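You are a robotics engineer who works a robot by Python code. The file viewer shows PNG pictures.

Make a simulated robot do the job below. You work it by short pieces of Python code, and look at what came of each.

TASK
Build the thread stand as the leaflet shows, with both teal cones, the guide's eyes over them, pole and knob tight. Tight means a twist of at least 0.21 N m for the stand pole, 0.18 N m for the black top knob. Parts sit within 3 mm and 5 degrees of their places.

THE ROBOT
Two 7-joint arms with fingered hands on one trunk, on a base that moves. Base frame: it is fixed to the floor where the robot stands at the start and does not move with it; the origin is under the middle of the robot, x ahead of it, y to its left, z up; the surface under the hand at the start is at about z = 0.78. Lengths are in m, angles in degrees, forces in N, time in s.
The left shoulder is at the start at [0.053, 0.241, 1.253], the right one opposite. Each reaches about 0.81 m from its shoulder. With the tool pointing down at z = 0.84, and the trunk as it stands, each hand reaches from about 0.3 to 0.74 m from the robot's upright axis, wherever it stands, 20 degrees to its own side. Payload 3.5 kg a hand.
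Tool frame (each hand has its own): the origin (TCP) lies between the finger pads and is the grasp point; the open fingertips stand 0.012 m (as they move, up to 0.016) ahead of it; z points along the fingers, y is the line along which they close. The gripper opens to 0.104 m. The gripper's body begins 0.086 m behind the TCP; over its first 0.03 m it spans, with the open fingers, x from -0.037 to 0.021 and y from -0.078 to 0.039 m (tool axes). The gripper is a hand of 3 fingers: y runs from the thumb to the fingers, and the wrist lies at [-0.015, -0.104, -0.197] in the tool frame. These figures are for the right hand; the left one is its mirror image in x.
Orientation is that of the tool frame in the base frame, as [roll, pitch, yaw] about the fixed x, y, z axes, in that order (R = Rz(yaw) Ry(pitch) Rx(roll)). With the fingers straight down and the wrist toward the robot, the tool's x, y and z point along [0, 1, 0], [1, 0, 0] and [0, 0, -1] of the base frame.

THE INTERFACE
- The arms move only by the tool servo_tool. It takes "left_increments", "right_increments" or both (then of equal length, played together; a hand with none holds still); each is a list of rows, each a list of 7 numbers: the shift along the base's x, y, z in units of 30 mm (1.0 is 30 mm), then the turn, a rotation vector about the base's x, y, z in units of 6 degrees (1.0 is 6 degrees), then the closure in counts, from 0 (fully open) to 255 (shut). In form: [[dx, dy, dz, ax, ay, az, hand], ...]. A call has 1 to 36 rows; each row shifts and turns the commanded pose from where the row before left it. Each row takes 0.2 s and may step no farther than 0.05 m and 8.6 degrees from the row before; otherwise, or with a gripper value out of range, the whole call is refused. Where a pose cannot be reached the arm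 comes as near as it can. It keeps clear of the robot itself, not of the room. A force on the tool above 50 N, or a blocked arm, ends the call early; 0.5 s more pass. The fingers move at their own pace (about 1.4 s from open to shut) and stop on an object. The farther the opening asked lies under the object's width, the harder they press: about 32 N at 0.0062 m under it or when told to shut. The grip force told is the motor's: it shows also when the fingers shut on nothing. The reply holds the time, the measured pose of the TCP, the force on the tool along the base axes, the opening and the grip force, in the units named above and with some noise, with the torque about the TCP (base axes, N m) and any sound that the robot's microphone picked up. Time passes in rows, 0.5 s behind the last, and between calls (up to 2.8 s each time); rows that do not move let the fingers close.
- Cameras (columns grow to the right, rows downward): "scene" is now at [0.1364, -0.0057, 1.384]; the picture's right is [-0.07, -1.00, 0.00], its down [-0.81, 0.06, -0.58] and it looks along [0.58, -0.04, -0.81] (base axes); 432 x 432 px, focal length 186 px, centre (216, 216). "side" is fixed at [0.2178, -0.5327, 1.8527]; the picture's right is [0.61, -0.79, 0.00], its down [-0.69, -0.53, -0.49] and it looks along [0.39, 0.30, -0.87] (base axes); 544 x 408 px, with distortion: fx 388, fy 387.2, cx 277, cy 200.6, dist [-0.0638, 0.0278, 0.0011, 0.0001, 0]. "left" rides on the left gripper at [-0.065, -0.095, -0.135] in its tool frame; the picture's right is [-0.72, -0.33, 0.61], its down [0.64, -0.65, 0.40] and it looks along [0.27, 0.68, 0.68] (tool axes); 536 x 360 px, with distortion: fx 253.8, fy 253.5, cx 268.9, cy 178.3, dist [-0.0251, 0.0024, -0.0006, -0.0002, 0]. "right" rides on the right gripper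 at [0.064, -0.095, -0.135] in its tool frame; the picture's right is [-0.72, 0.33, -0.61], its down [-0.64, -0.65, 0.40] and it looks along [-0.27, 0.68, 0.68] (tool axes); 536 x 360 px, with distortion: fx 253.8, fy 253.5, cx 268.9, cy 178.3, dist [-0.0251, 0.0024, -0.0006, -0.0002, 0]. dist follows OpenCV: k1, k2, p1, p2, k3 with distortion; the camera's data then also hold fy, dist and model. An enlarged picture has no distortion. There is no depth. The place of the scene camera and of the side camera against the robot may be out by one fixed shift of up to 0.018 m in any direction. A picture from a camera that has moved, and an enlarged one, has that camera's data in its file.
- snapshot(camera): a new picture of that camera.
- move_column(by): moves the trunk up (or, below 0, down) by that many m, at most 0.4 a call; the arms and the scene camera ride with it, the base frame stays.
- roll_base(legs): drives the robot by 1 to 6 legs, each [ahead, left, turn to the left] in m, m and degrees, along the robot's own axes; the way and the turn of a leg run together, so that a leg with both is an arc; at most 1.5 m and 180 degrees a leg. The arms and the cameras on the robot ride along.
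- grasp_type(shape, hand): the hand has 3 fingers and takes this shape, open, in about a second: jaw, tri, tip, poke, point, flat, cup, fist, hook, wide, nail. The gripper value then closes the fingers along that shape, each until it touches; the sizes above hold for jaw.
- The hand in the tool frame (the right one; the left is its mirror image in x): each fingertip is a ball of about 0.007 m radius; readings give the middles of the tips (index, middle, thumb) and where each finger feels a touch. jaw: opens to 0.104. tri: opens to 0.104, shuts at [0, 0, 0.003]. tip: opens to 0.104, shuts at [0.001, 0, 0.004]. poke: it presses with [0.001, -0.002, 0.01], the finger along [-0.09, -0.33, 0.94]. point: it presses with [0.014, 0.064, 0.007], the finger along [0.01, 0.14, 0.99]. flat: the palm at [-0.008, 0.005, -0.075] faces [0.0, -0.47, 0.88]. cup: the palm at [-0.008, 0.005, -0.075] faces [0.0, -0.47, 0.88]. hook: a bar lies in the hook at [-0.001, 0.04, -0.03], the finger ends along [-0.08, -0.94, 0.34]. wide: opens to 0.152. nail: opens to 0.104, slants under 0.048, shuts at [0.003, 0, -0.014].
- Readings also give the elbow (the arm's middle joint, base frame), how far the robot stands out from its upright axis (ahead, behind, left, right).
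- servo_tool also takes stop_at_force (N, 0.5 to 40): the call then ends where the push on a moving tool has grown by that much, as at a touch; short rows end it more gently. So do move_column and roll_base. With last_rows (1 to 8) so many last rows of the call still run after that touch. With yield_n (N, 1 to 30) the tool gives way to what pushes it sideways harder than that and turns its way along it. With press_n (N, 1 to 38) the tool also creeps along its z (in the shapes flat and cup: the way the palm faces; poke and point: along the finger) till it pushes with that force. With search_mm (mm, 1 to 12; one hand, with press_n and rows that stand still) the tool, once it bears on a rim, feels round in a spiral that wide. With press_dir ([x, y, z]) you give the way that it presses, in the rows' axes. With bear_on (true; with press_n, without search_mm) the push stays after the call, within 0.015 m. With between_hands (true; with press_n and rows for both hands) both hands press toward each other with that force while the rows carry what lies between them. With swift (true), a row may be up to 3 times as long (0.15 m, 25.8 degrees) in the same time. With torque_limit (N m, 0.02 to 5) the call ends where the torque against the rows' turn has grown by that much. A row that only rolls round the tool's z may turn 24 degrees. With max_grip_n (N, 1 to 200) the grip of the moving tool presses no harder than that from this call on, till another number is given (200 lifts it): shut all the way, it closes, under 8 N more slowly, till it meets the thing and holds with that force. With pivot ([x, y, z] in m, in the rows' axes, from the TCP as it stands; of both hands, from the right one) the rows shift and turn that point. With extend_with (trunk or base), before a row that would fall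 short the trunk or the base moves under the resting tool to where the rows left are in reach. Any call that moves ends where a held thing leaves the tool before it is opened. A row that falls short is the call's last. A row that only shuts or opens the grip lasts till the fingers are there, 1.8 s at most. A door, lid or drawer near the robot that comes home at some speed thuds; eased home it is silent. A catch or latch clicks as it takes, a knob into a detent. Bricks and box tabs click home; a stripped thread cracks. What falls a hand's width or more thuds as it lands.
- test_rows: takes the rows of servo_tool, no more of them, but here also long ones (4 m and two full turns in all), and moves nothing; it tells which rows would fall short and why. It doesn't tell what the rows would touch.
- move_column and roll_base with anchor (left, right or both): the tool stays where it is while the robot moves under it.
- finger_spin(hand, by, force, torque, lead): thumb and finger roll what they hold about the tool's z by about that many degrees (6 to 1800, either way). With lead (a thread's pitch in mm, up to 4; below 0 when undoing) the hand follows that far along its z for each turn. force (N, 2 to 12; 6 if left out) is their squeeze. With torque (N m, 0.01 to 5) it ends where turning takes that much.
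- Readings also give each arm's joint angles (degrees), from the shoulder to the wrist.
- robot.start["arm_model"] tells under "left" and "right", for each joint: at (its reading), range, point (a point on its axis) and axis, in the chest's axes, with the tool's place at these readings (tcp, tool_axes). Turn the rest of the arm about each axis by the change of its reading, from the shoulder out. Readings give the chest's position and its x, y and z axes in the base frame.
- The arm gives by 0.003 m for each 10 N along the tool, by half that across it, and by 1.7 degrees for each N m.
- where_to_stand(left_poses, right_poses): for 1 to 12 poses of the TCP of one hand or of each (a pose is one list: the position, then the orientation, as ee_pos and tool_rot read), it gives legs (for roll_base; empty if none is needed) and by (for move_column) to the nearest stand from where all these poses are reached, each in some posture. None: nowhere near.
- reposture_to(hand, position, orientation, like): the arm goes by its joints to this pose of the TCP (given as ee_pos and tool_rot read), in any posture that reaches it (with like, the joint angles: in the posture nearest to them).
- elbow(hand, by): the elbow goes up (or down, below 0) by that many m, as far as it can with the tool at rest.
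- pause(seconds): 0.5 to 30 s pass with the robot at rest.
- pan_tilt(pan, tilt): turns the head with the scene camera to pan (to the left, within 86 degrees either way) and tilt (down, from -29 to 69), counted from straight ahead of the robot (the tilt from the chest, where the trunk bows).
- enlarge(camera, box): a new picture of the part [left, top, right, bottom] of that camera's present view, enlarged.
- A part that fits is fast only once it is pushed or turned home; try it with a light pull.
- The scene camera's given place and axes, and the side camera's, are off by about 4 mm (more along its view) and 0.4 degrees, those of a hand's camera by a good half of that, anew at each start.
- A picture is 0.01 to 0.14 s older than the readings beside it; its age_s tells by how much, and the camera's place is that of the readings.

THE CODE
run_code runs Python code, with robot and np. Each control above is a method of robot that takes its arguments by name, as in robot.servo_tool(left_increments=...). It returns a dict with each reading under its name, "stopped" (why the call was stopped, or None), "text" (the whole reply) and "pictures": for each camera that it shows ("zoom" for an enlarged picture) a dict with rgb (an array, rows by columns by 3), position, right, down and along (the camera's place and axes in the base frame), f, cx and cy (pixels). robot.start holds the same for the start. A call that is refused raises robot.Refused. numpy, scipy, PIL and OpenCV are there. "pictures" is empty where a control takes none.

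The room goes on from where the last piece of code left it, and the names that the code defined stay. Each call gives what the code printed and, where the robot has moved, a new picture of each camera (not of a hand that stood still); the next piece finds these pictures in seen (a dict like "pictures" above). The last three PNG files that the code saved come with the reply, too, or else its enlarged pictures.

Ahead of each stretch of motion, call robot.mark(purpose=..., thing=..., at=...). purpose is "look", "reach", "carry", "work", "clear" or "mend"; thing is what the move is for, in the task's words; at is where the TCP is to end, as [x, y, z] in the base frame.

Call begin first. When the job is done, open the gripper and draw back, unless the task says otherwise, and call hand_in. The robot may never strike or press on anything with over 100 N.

Request:
begin()

```text
The code runs in /workdir/runs/start0.
t: 0.0
left_ee_pos: [0.4798, 0.017, 1.2101]
left_tool_rot: [-179.9, 0.1, 90.0]
left_contact_force: [-0.1, 0.0, 0.5]
left_ft_torque: [0.02, 0.03, -0.01]
left_finger_gap: 0.1037
left_grasp_force: 0.0
left_shape: jaw
left_fingertips: [[-0.0057, 0.0582, 0.0035], [0.0102, 0.0583, 0.0041], [-0.0007, -0.0586, 0.0024]]
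left_joint angles: [94.6, 10.6, -58.7, 101.1, 54.2, -115.2, 71.7]
left_elbow: [0.3544, 0.2698, 1.2627]
right_ee_pos: [0.3845, -0.2902, 1.0445]
right_tool_rot: [180.0, -0.1, 89.9]
right_contact_force: [-1.3, 0.1, 0.5]
right_ft_torque: [-0.01, -0.02, 0.01]
right_finger_gap: 0.1035
right_grasp_force: 0.1
right_shape: jaw
right_fingertips: [[0.0063, 0.0578, 0.0033], [-0.0108, 0.0593, 0.0041], [0.0002, -0.0587, 0.0021]]
right_joint angles: [20.0, 39.8, 1.4, 143.8, 40.2, -111.1, 32.8]
right_elbow: [0.1424, -0.4317, 1.0373]
trunk travel left (down, up): [-0.349, 0.405]
robot x, y, heading: [0.0056, -0.001, -0.1]
stands out: [0.555, 0.24, 0.334, 0.509]
chest position: [0.0342, -0.0001, 1.2547]
chest axes: [[0.9958, 0.0, -0.0917], [0.0, 1.0, 0.0], [0.0917, 0.0, 0.9958]]
head pan, tilt: [-3.9, 54.4]
at 0 s; pictures: scene, right, left, side
```

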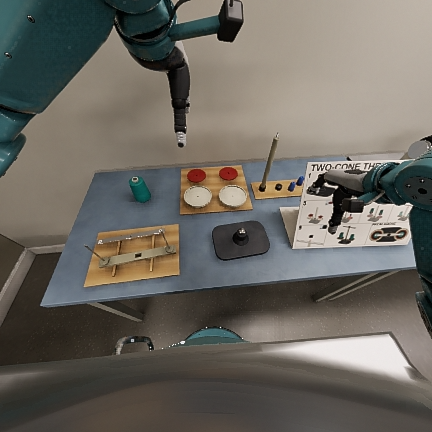

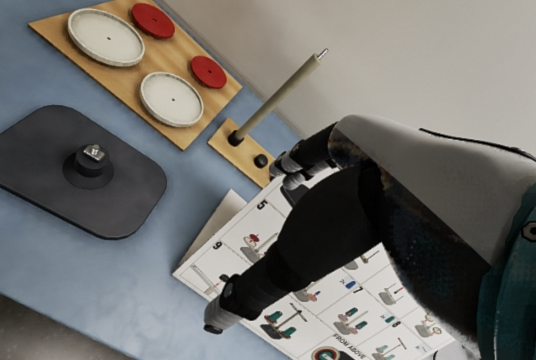

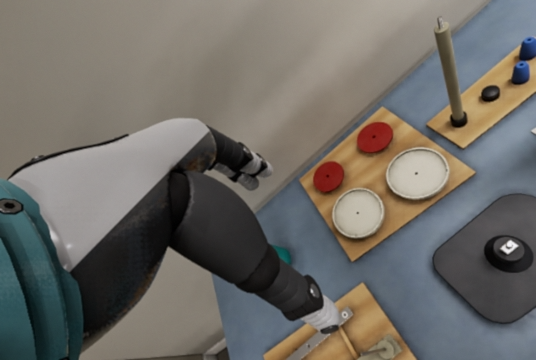

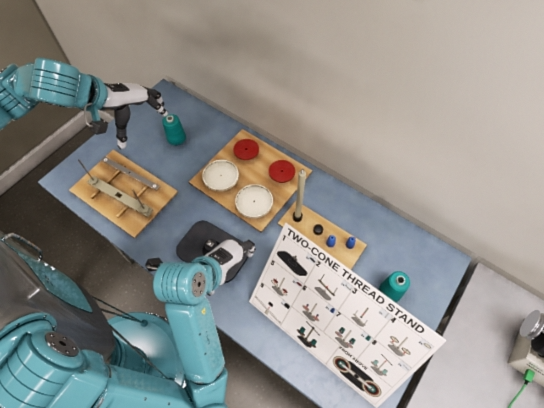

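```python
import os, json
from PIL import Image
print(robot.start.keys())
print({k:(v if k!='rgb' else v.shape) for k,v in robot.start['pictures']['side'].items()})
print(robot.start['arm_model'])
r=robot.enlarge(camera='side',box=[245,215,455,408])
print(r['text'])
print({k:(v if k!='rgb' else v.shape) for k,v in r['pictures']['zoom'].items()})
```

```text
dict_keys(['stopped', 'text', 't', 'left_ee_pos', 'left_tool_rot', 'left_contact_force', 'left_ft_torque', 'left_finger_gap', 'left_grasp_force', 'left_shape', 'left_fingertips', 'left_joint angles', 'left_elbow', 'right_ee_pos', 'right_tool_rot', 'right_contact_force', 'right_ft_torque', 'right_finger_gap', 'right_grasp_force', 'right_shape', 'right_fingertips', 'right_joint angles', 'right_elbow', 'trunk travel left (down, up)', 'robot x, y, heading', 'stands out', 'chest position', 'chest axes', 'head pan, tilt', 'pictures', 'arm_model'])
{'position': array([ 0.2178, -0.5327,  1.8527]), 'right': array([ 0.612 , -0.7908,  0.    ]), 'down': array([-0.6872, -0.5318, -0.4949]), 'along': array([ 0.3914,  0.3029, -0.869 ]), 'f': 388.0, 'cx': 277.0, 'cy': 200.6, 'fy': 387.2, 'dist': array([-0.0638,  0.0278,  0.0011,  0.0001,  0.    ]), 'model': 'radial', 'age_s': 0.042, 'rgb': (408, 544, 3)}
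{'left': {'at': [94.55, 10.57, -58.67, 101.07, 54.19, -115.17, 71.68], 'range': [[-66.0, 170.0], [-23.0, 147.0], [-147.0, 147.0], [2.0, 144.0], [-164.0, 164.0], [-115.0, 115.0], [-172.0, 172.0]], 'point': [[0.02, 0.1735, 0.0], [0.02, 0.2405, 0.0], [0.1087, 0.2571, 0.0071], [0.3188, 0.2717, 0.0388], [0.3404, 0.1957, 0.089], [0.3261, 0.0331, 0.1848], [0.3631, 0.0331, 0.1441]], 'axis': [[0.0, -1.0, 0.0], [-0.0794, 0.0, 0.9968], [-0.9799, -0.1835, -0.0781], [0.1629, -0.5112, -0.8439], [0.0753, 0.8593, -0.506], [-0.7025, -0.3144, -0.6385], [-0.6725, -0.0002, 0.7401]], 'slides': [False, False, False, False, False, False, False], 'tcp': [0.4482, 0.018, -0.0021], 'tool_axes': [[-0.0002, 1.0, 0.0001], [0.9958, 0.0002, 0.0917], [0.0917, 0.0001, -0.9958]]}, 'right': {'at': [19.98, 39.79, 1.42, 143.81, 40.18, -111.05, 32.76], 'range': [[-66.0, 170.0], [-23.0, 147.0], [-147.0, 147.0], [2.0, 144.0], [-164.0, 164.0], [-115.0, 115.0], [-172.0, 172.0]], 'point': [[0.02, -0.1735, 0.0], [0.02, -0.2405, 0.0], [0.0438, -0.2984, -0.0653], [0.126, -0.4341, -0.2075], [0.1824, -0.4004, -0.1408], [0.2467, -0.3047, 0.0093], [0.2836, -0.3047, -0.0314]], 'axis': [[0.0, -1.0, 0.0], [-0.9398, 0.0, -0.3418], [0.2626, -0.64, -0.7221], [-0.242, -0.7681, 0.5928], [0.3396, 0.5053, 0.7933], [0.4015, -0.8406, 0.3636], [0.6718, 0.0005, -0.7407]], 'slides': [False, False, False, False, False, False, False], 'tcp': [0.3686, -0.2895, -0.1776], 'tool_axes': [[-0.0008, 1.0, -0.0001], [0.9959, 0.0008, 0.0908], [0.0908, 0.0, -0.9959]]}}
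2.07 times; it has an f, cx and cy of its own
{'position': array([ 0.2178, -0.5327,  1.8527]), 'right': array([ 0.612 , -0.7908,  0.    ]), 'down': array([-0.6872, -0.5318, -0.4949]), 'along': array([ 0.3914,  0.3029, -0.869 ]), 'f': 801.3, 'cx': 117.1, 'cy': -29.9, 'age_s': 0.042, 'rgb': (410, 544, 3)}
at 0 s; pictures: 002_zoom.png
```

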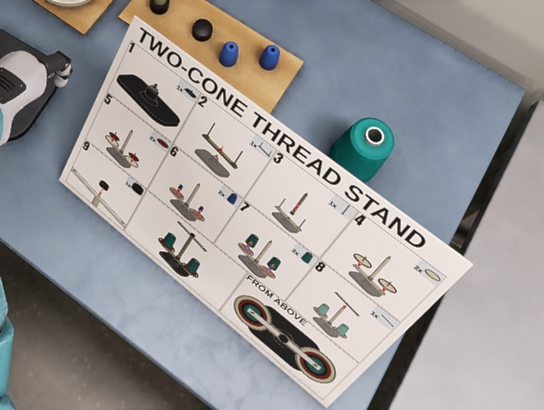

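```python
import cv2
Z={}
def zoom(cam,box,name=None):
    r=robot.enlarge(camera=cam,box=[int(b) for b in box])
    p=r['pictures']['zoom']
    if name: Z[name]=p
    return p
def save(img,name,scale=1):
    if isinstance(img,dict): img=img['rgb']
    img=np.ascontiguousarray(img).astype(np.uint8)
    if scale!=1: img=cv2.resize(img,None,fx=scale,fy=scale,interpolation=cv2.INTER_CUBIC)
    Image.fromarray(img).save(name+'.png')
a=zoom('side',[260,235,350,303]);save(a,'a',2)
b=zoom('side',[330,275,420,343]);save(b,'b',2)
c=zoom('side',[250,275,340,343]);save(c,'c',2)
```

```text
at 0 s; pictures: a.png, b.png, c.png
```

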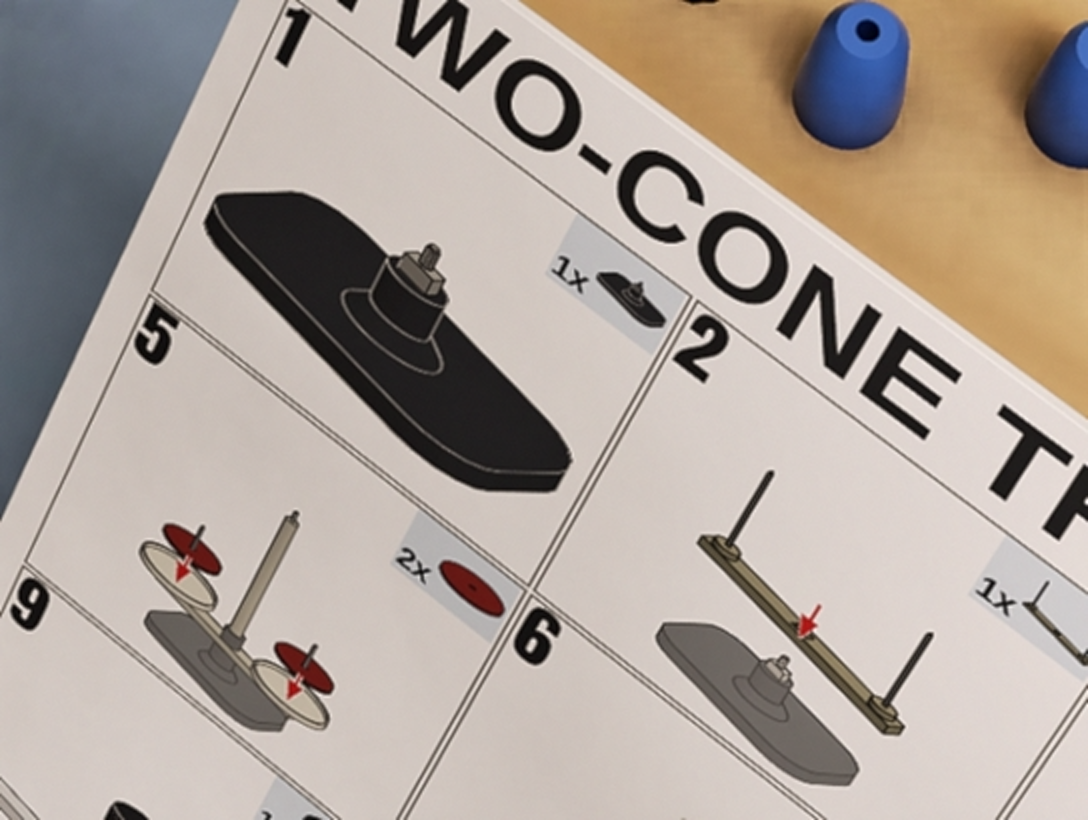

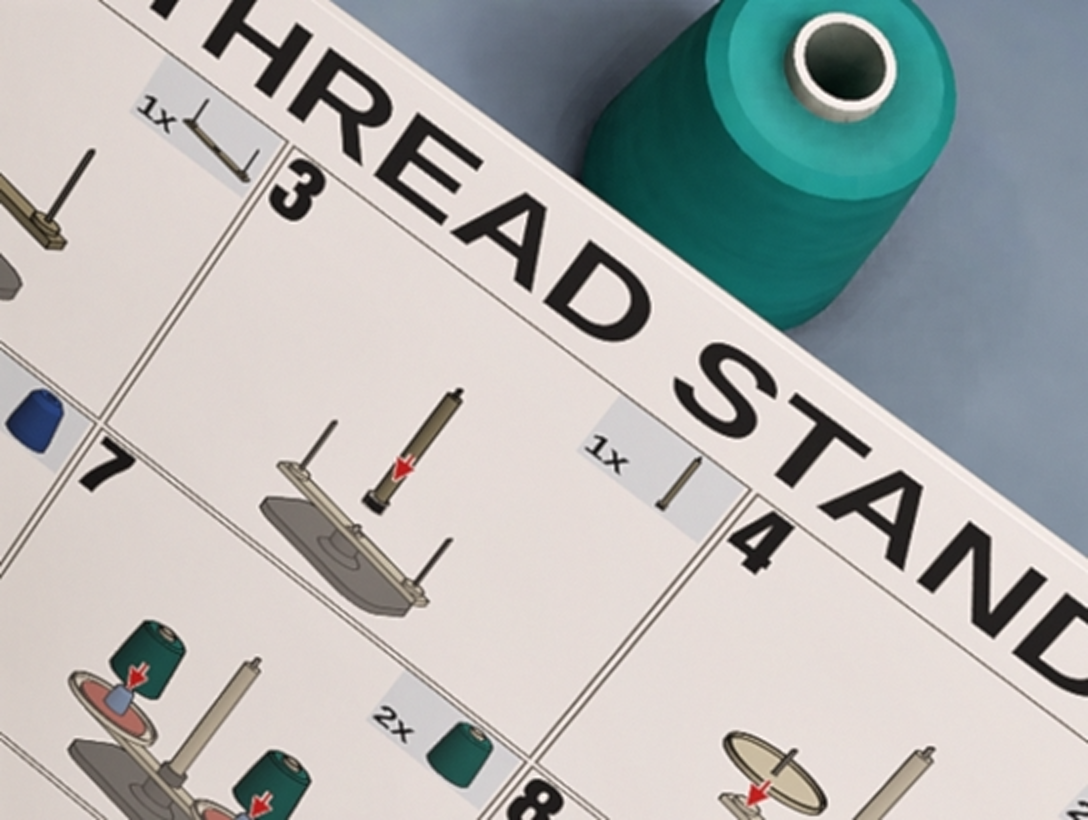

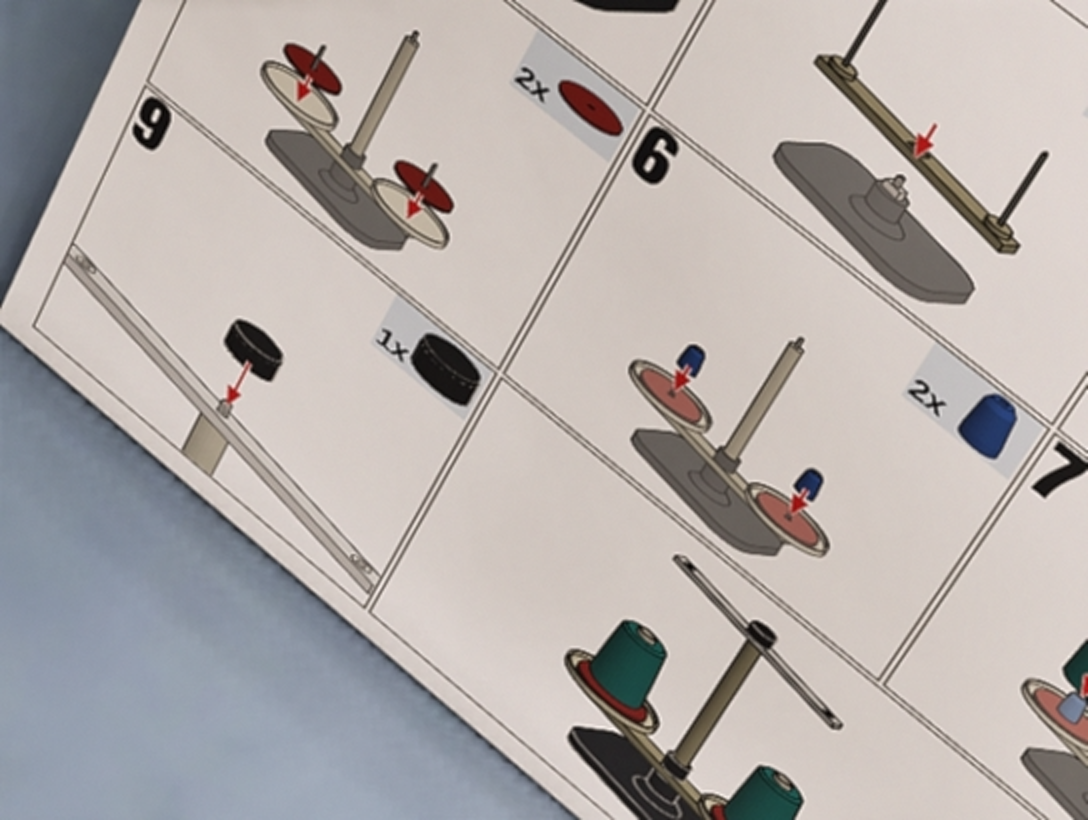

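```python
a=zoom('side',[360,305,450,373]);save(a,'a',2)
b=zoom('side',[320,335,410,403]);save(b,'b',2)
c=zoom('side',[280,300,370,368]);save(c,'c',2)
```

```text
at 0 s; pictures: a.png, b.png, c.png
```

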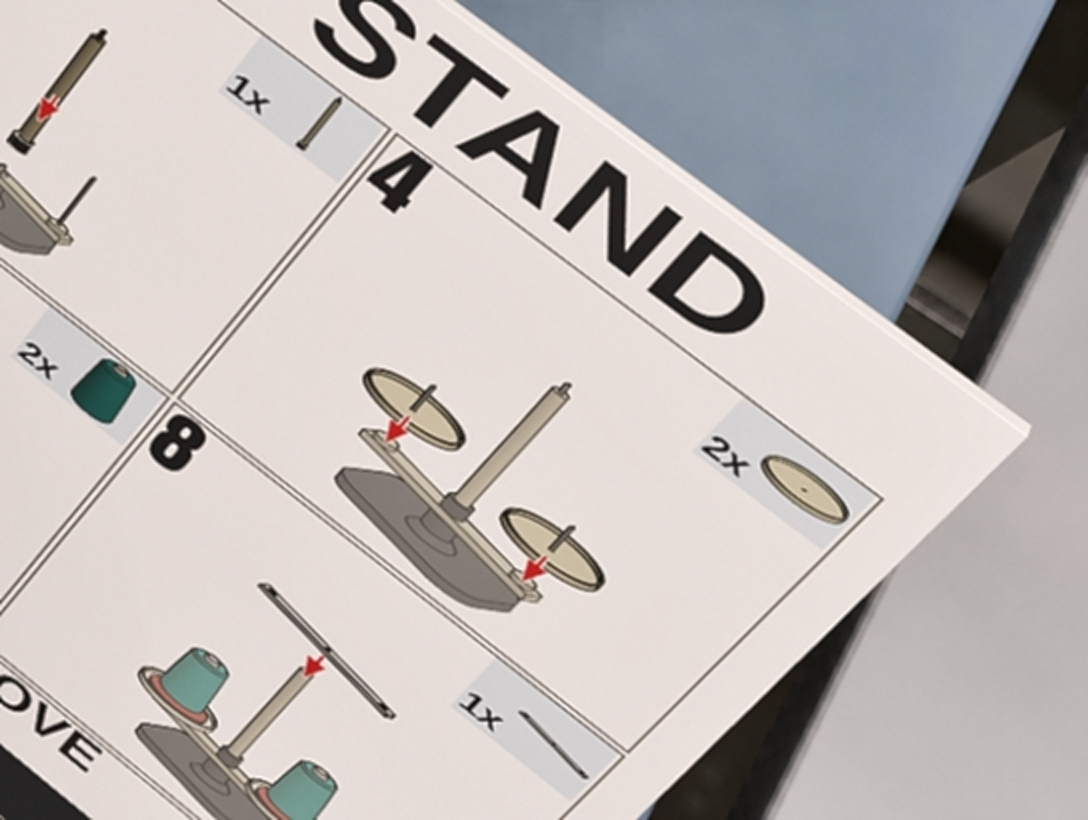

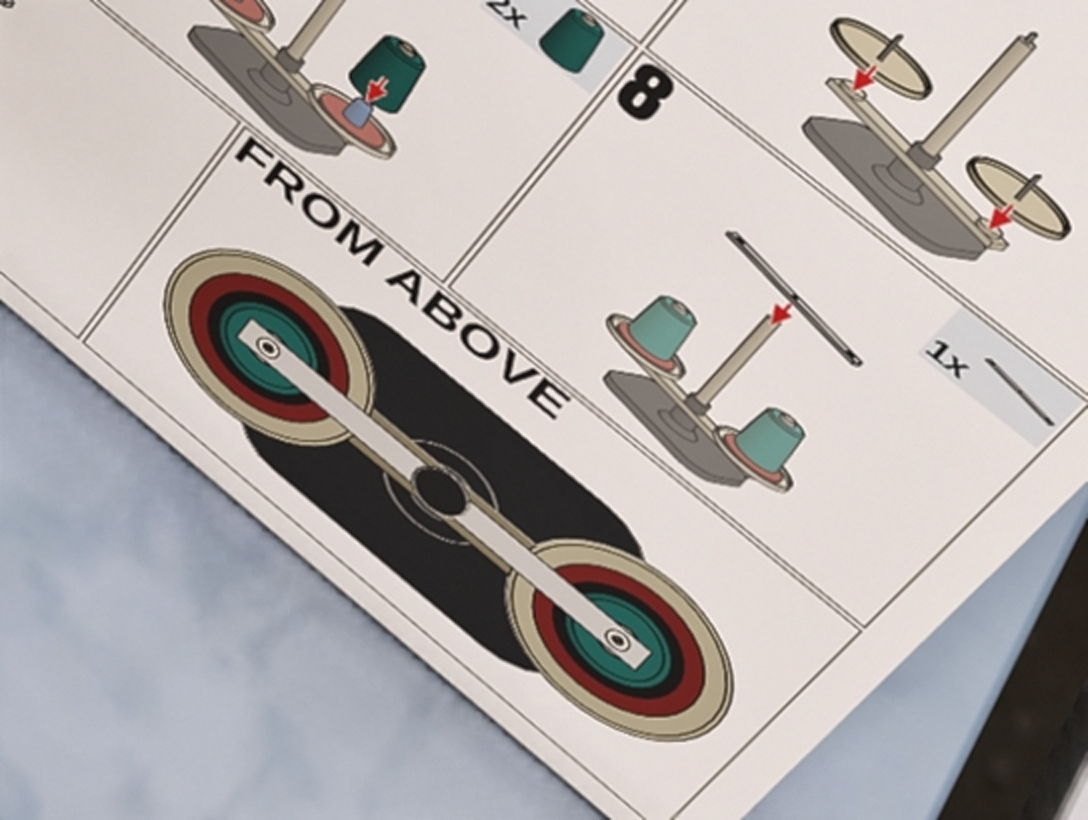

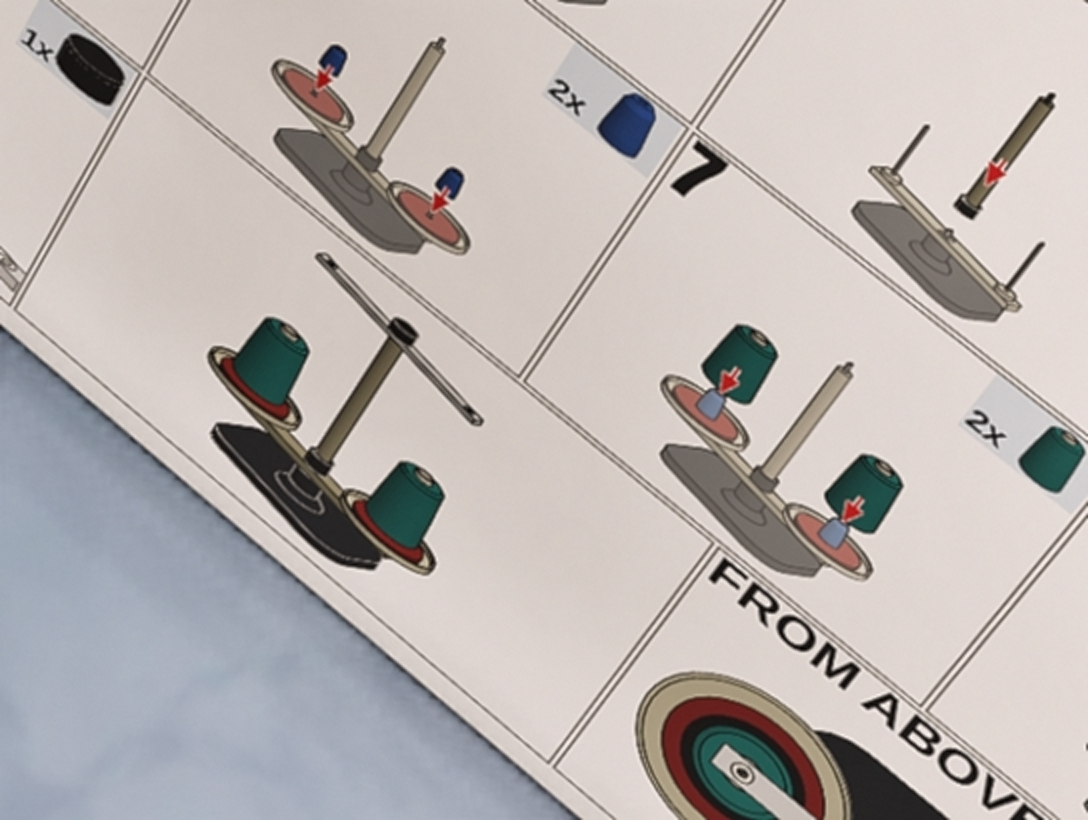

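```python
a=zoom('side',[66,148,186,238],'s_arm');save(a,'a',2)
b=zoom('side',[185,125,325,230],'s_tray');save(b,'b',2)
c=zoom('side',[265,165,385,255],'s_pole');save(c,'c',2)
```

```text
at 0 s; pictures: a.png, b.png, c.png
```

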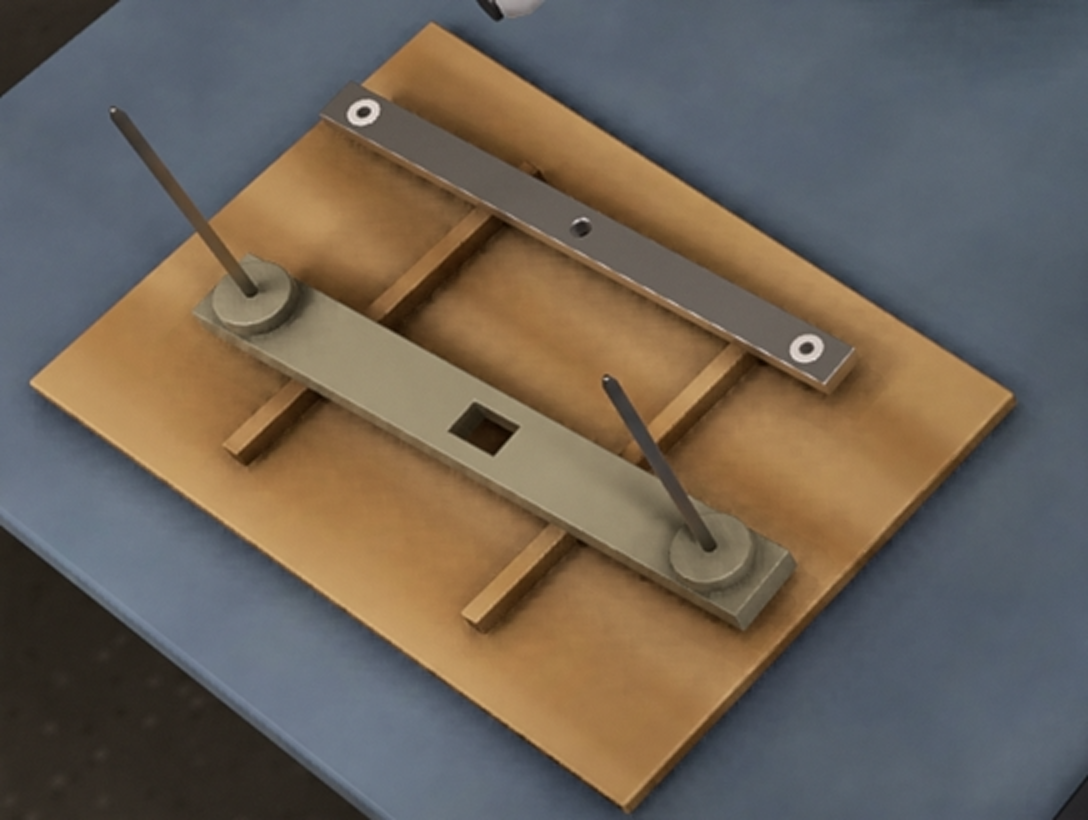

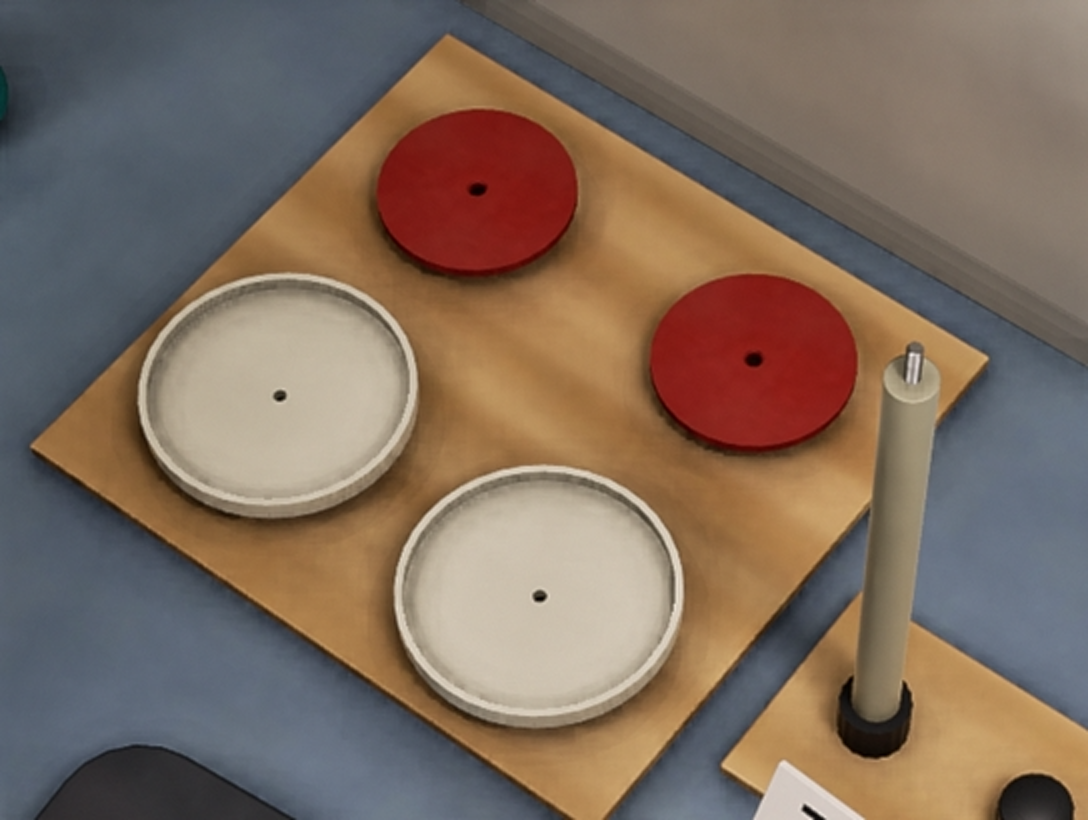

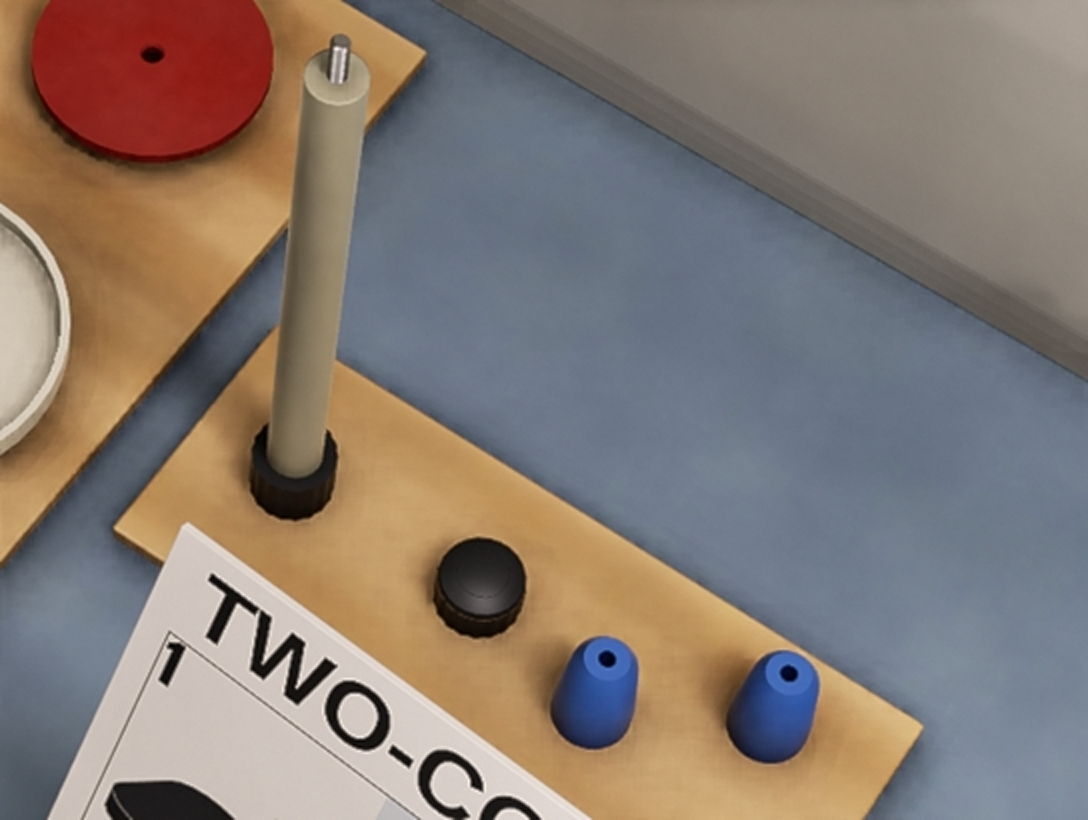

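```python
a=zoom('scene',[80,200,190,310],'h_arm');save(a,'a',2)
b=zoom('scene',[175,150,260,235],'h_tray');save(b,'b',2)
c=zoom('scene',[205,205,277,277],'h_base');save(c,'c',2)
```

```text
at 0 s; pictures: a.png, b.png, c.png
```

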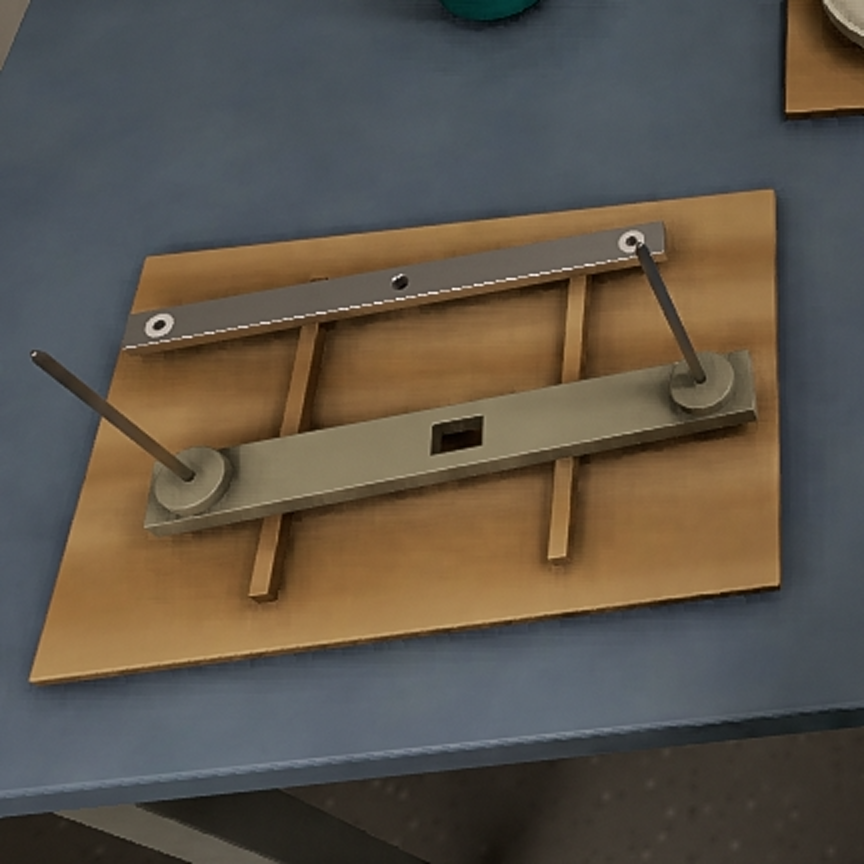

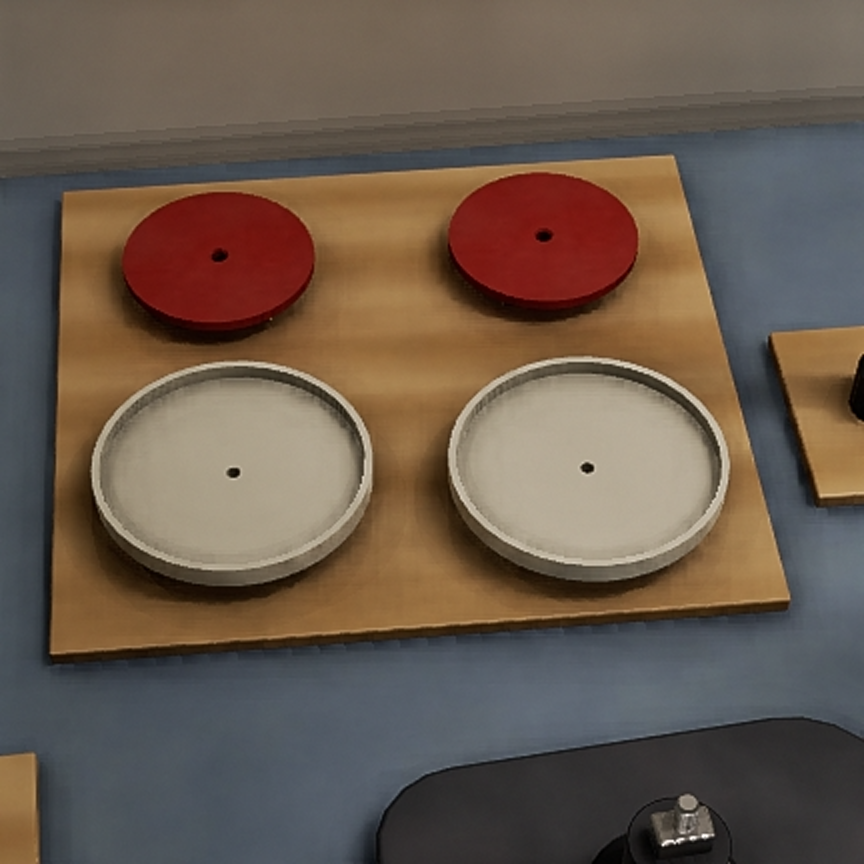

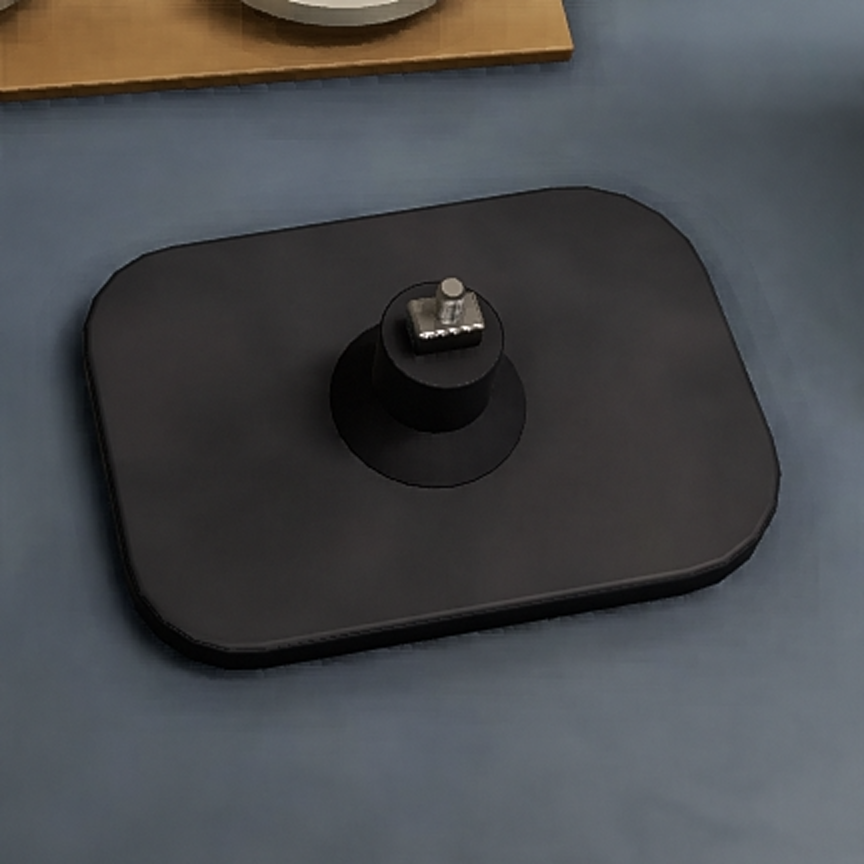

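```python
a=zoom('right',[0,100,180,240],'r_base');save(a,'a',2)
b=zoom('right',[50,0,260,140],'r_tray');save(b,'b',2)
c=zoom('right',[190,40,385,190],'r_pole');save(c,'c',2)
for k in Z: print(k,Z[k]['rgb'].shape,Z[k]['f'],Z[k]['cx'],Z[k]['cy'],Z[k]['position'])
```

```text
s_arm (410, 544, 3) 1707.9 946.0 239.5 [ 0.2178 -0.5327  1.8527]
s_tray (410, 544, 3) 1499.4 357.8 295.1 [ 0.2178 -0.5327  1.8527]
s_pole (410, 544, 3) 1750.1 54.0 162.1 [ 0.2178 -0.5327  1.8527]
h_arm (432, 432, 3) 728.6 534.1 62.8 [ 0.1364 -0.0057  1.384 ]
h_tray (432, 432, 3) 942.9 208.4 335.4 [ 0.1364 -0.0057  1.384 ]
h_base (432, 432, 3) 1113.1 66.0 66.0 [ 0.1364 -0.0057  1.384 ]
r_base (357, 536, 3) 629.4 706.6 199.3 [ 0.2898 -0.2259  1.1779]
r_tray (357, 536, 3) 625.3 556.2 451.7 [ 0.2898 -0.2259  1.1779]
r_pole (357, 536, 3) 597.1 223.3 329.5 [ 0.2898 -0.2259  1.1779]
at 0 s; pictures: a.png, b.png, c.png
```

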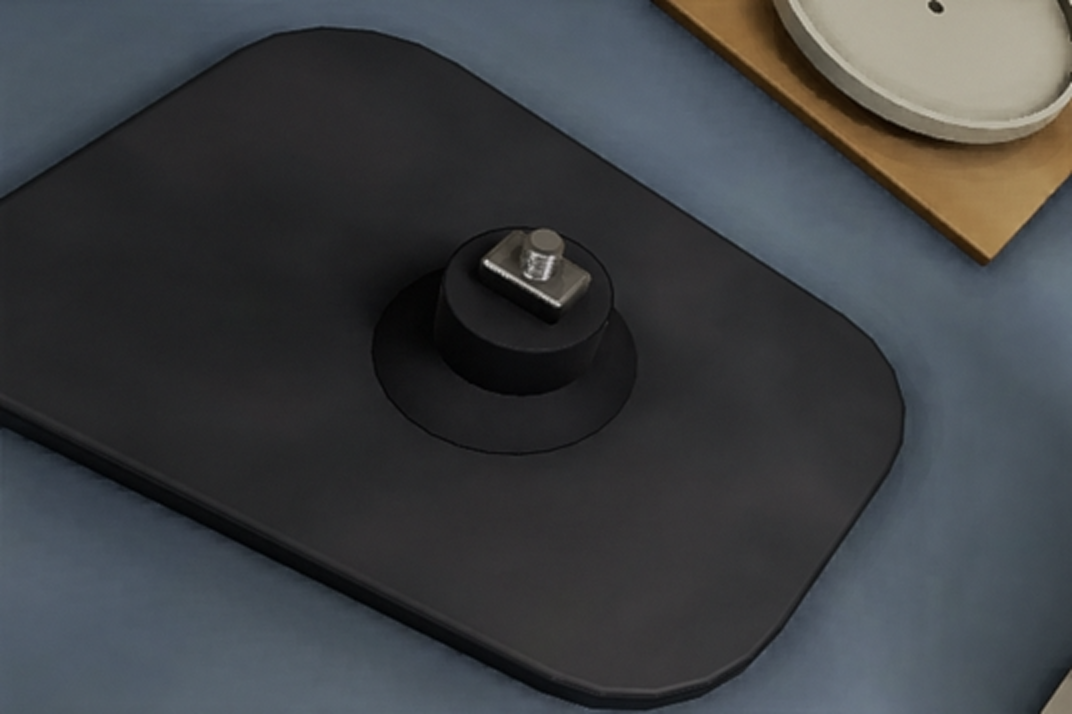

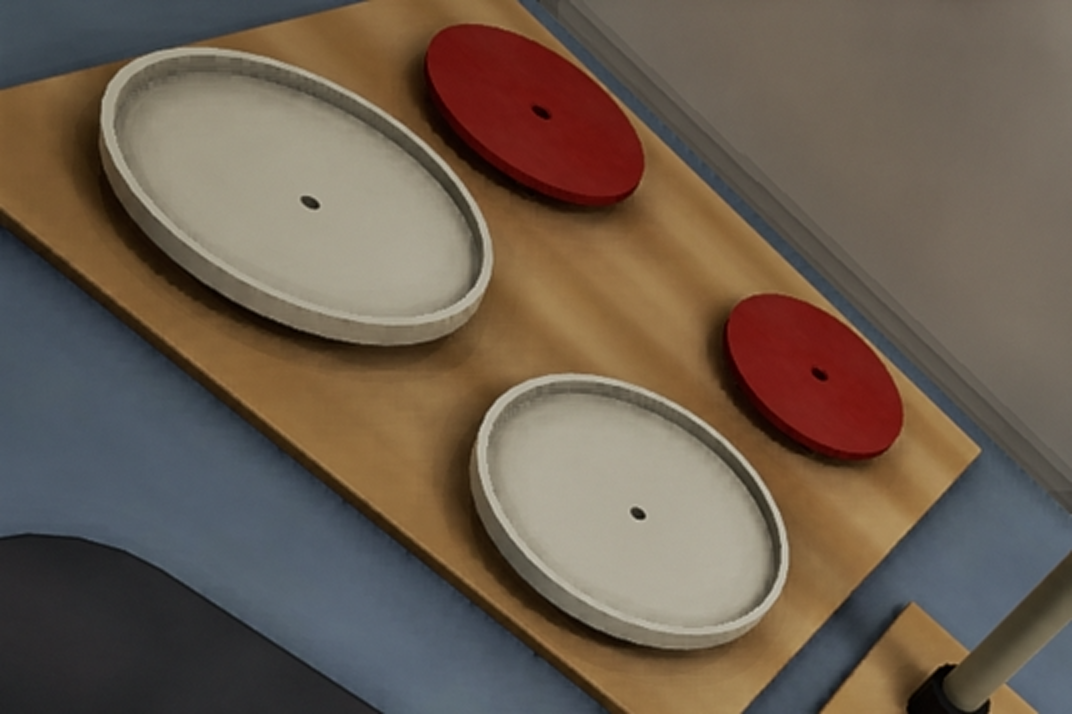

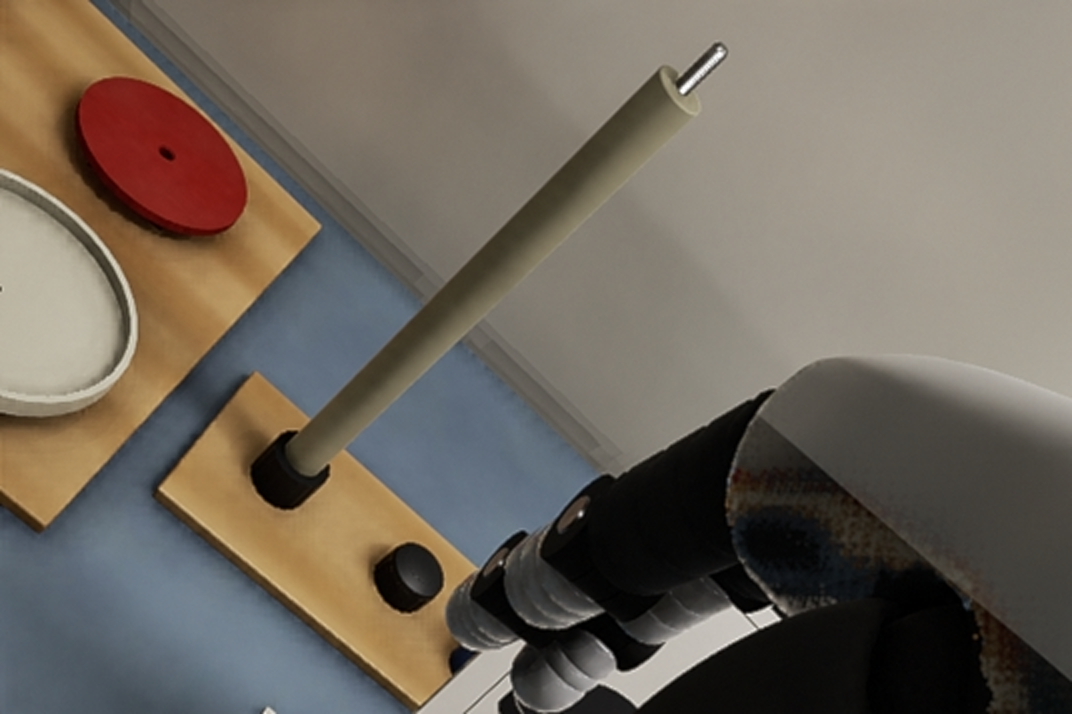

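```python
a=zoom('left',[416,195,536,325],'l_base');save(a,'a',2)
b=zoom('left',[295,105,485,245],'l_tray');save(b,'b',2)
c=zoom('left',[376,10,536,140],'l_pole');save(c,'c',2)
for k in Z: print(k,Z[k]['rgb'].shape,Z[k]['f'],Z[k]['cx'],Z[k]['cy'],Z[k]['position'])
```

```text
s_arm (410, 544, 3) 1707.9 946.0 239.5 [ 0.2178 -0.5327  1.8527]
s_tray (410, 544, 3) 1499.4 357.8 295.1 [ 0.2178 -0.5327  1.8527]
s_pole (410, 544, 3) 1750.1 54.0 162.1 [ 0.2178 -0.5327  1.8527]
h_arm (432, 432, 3) 728.6 534.1 62.8 [ 0.1364 -0.0057  1.384 ]
h_tray (432, 432, 3) 942.9 208.4 335.4 [ 0.1364 -0.0057  1.384 ]
h_base (432, 432, 3) 1113.1 66.0 66.0 [ 0.1364 -0.0057  1.384 ]
r_base (357, 536, 3) 629.4 706.6 199.3 [ 0.2898 -0.2259  1.1779]
r_tray (357, 536, 3) 625.3 556.2 451.7 [ 0.2898 -0.2259  1.1779]
r_pole (357, 536, 3) 597.1 223.3 329.5 [ 0.2898 -0.2259  1.1779]
l_base (357, 536, 3) 670.0 -216.4 -44.8 [ 0.3832 -0.0469  1.3452]
l_tray (357, 536, 3) 634.3 -40.3 186.6 [ 0.3832 -0.0469  1.3452]
l_pole (357, 536, 3) 667.9 -214.0 458.5 [ 0.3832 -0.0469  1.3452]
at 0 s; pictures: a.png, b.png, c.png
```

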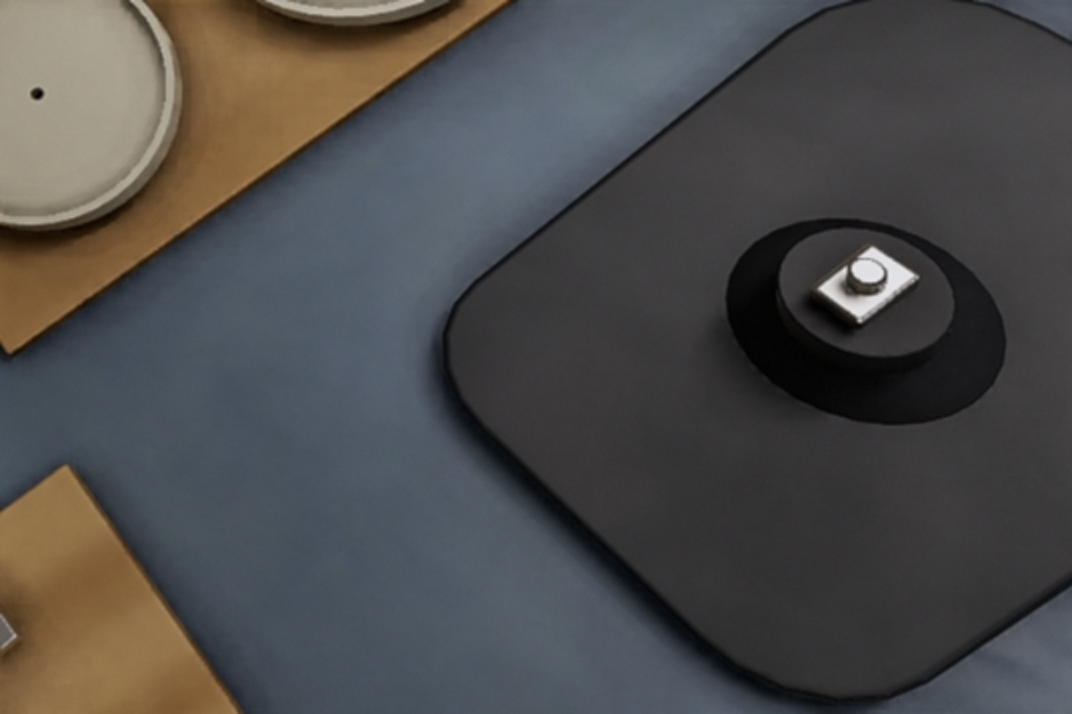

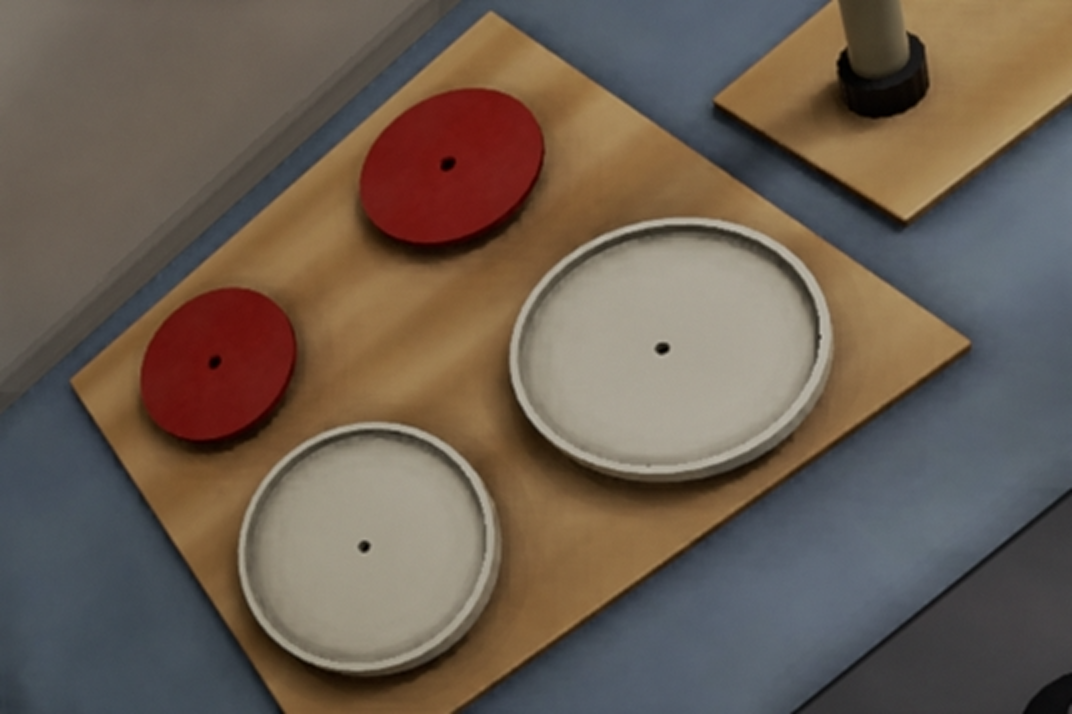

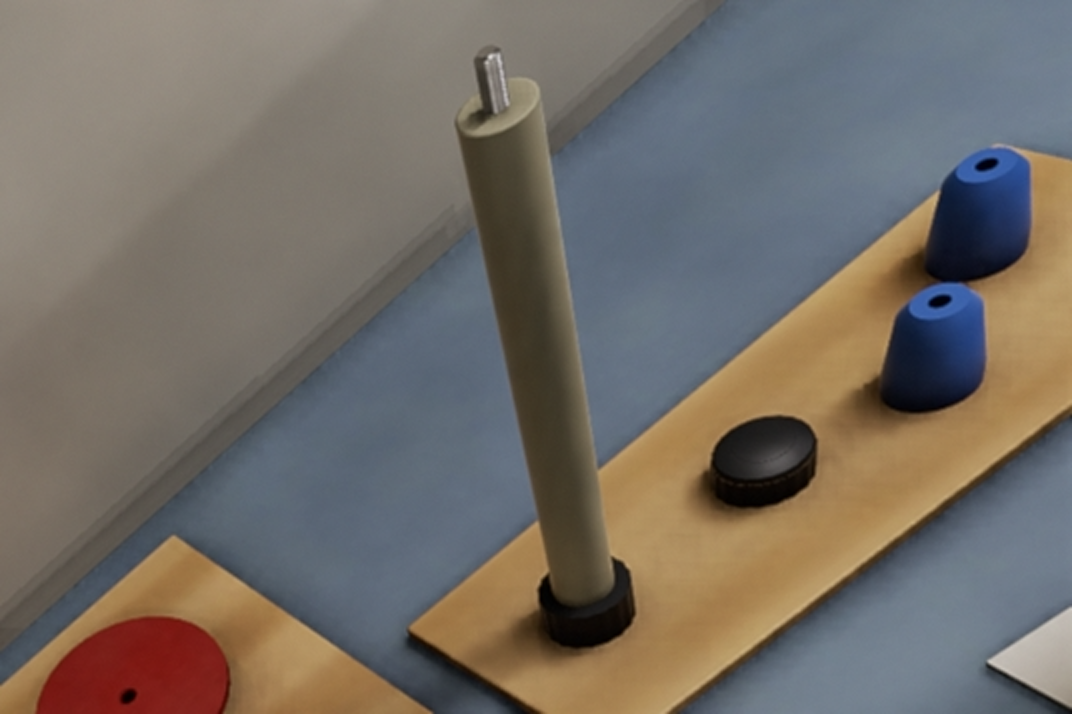

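```python
a=zoom('left',[280,270,420,360],'l_arm');save(a,'a',2)
b=zoom('scene',[245,125,325,205],'h_pole');save(b,'b',2)
c=zoom('scene',[105,155,177,227],'h_cone');save(c,'c',2)
```

```text
at 0 s; pictures: a.png, b.png, c.png
```

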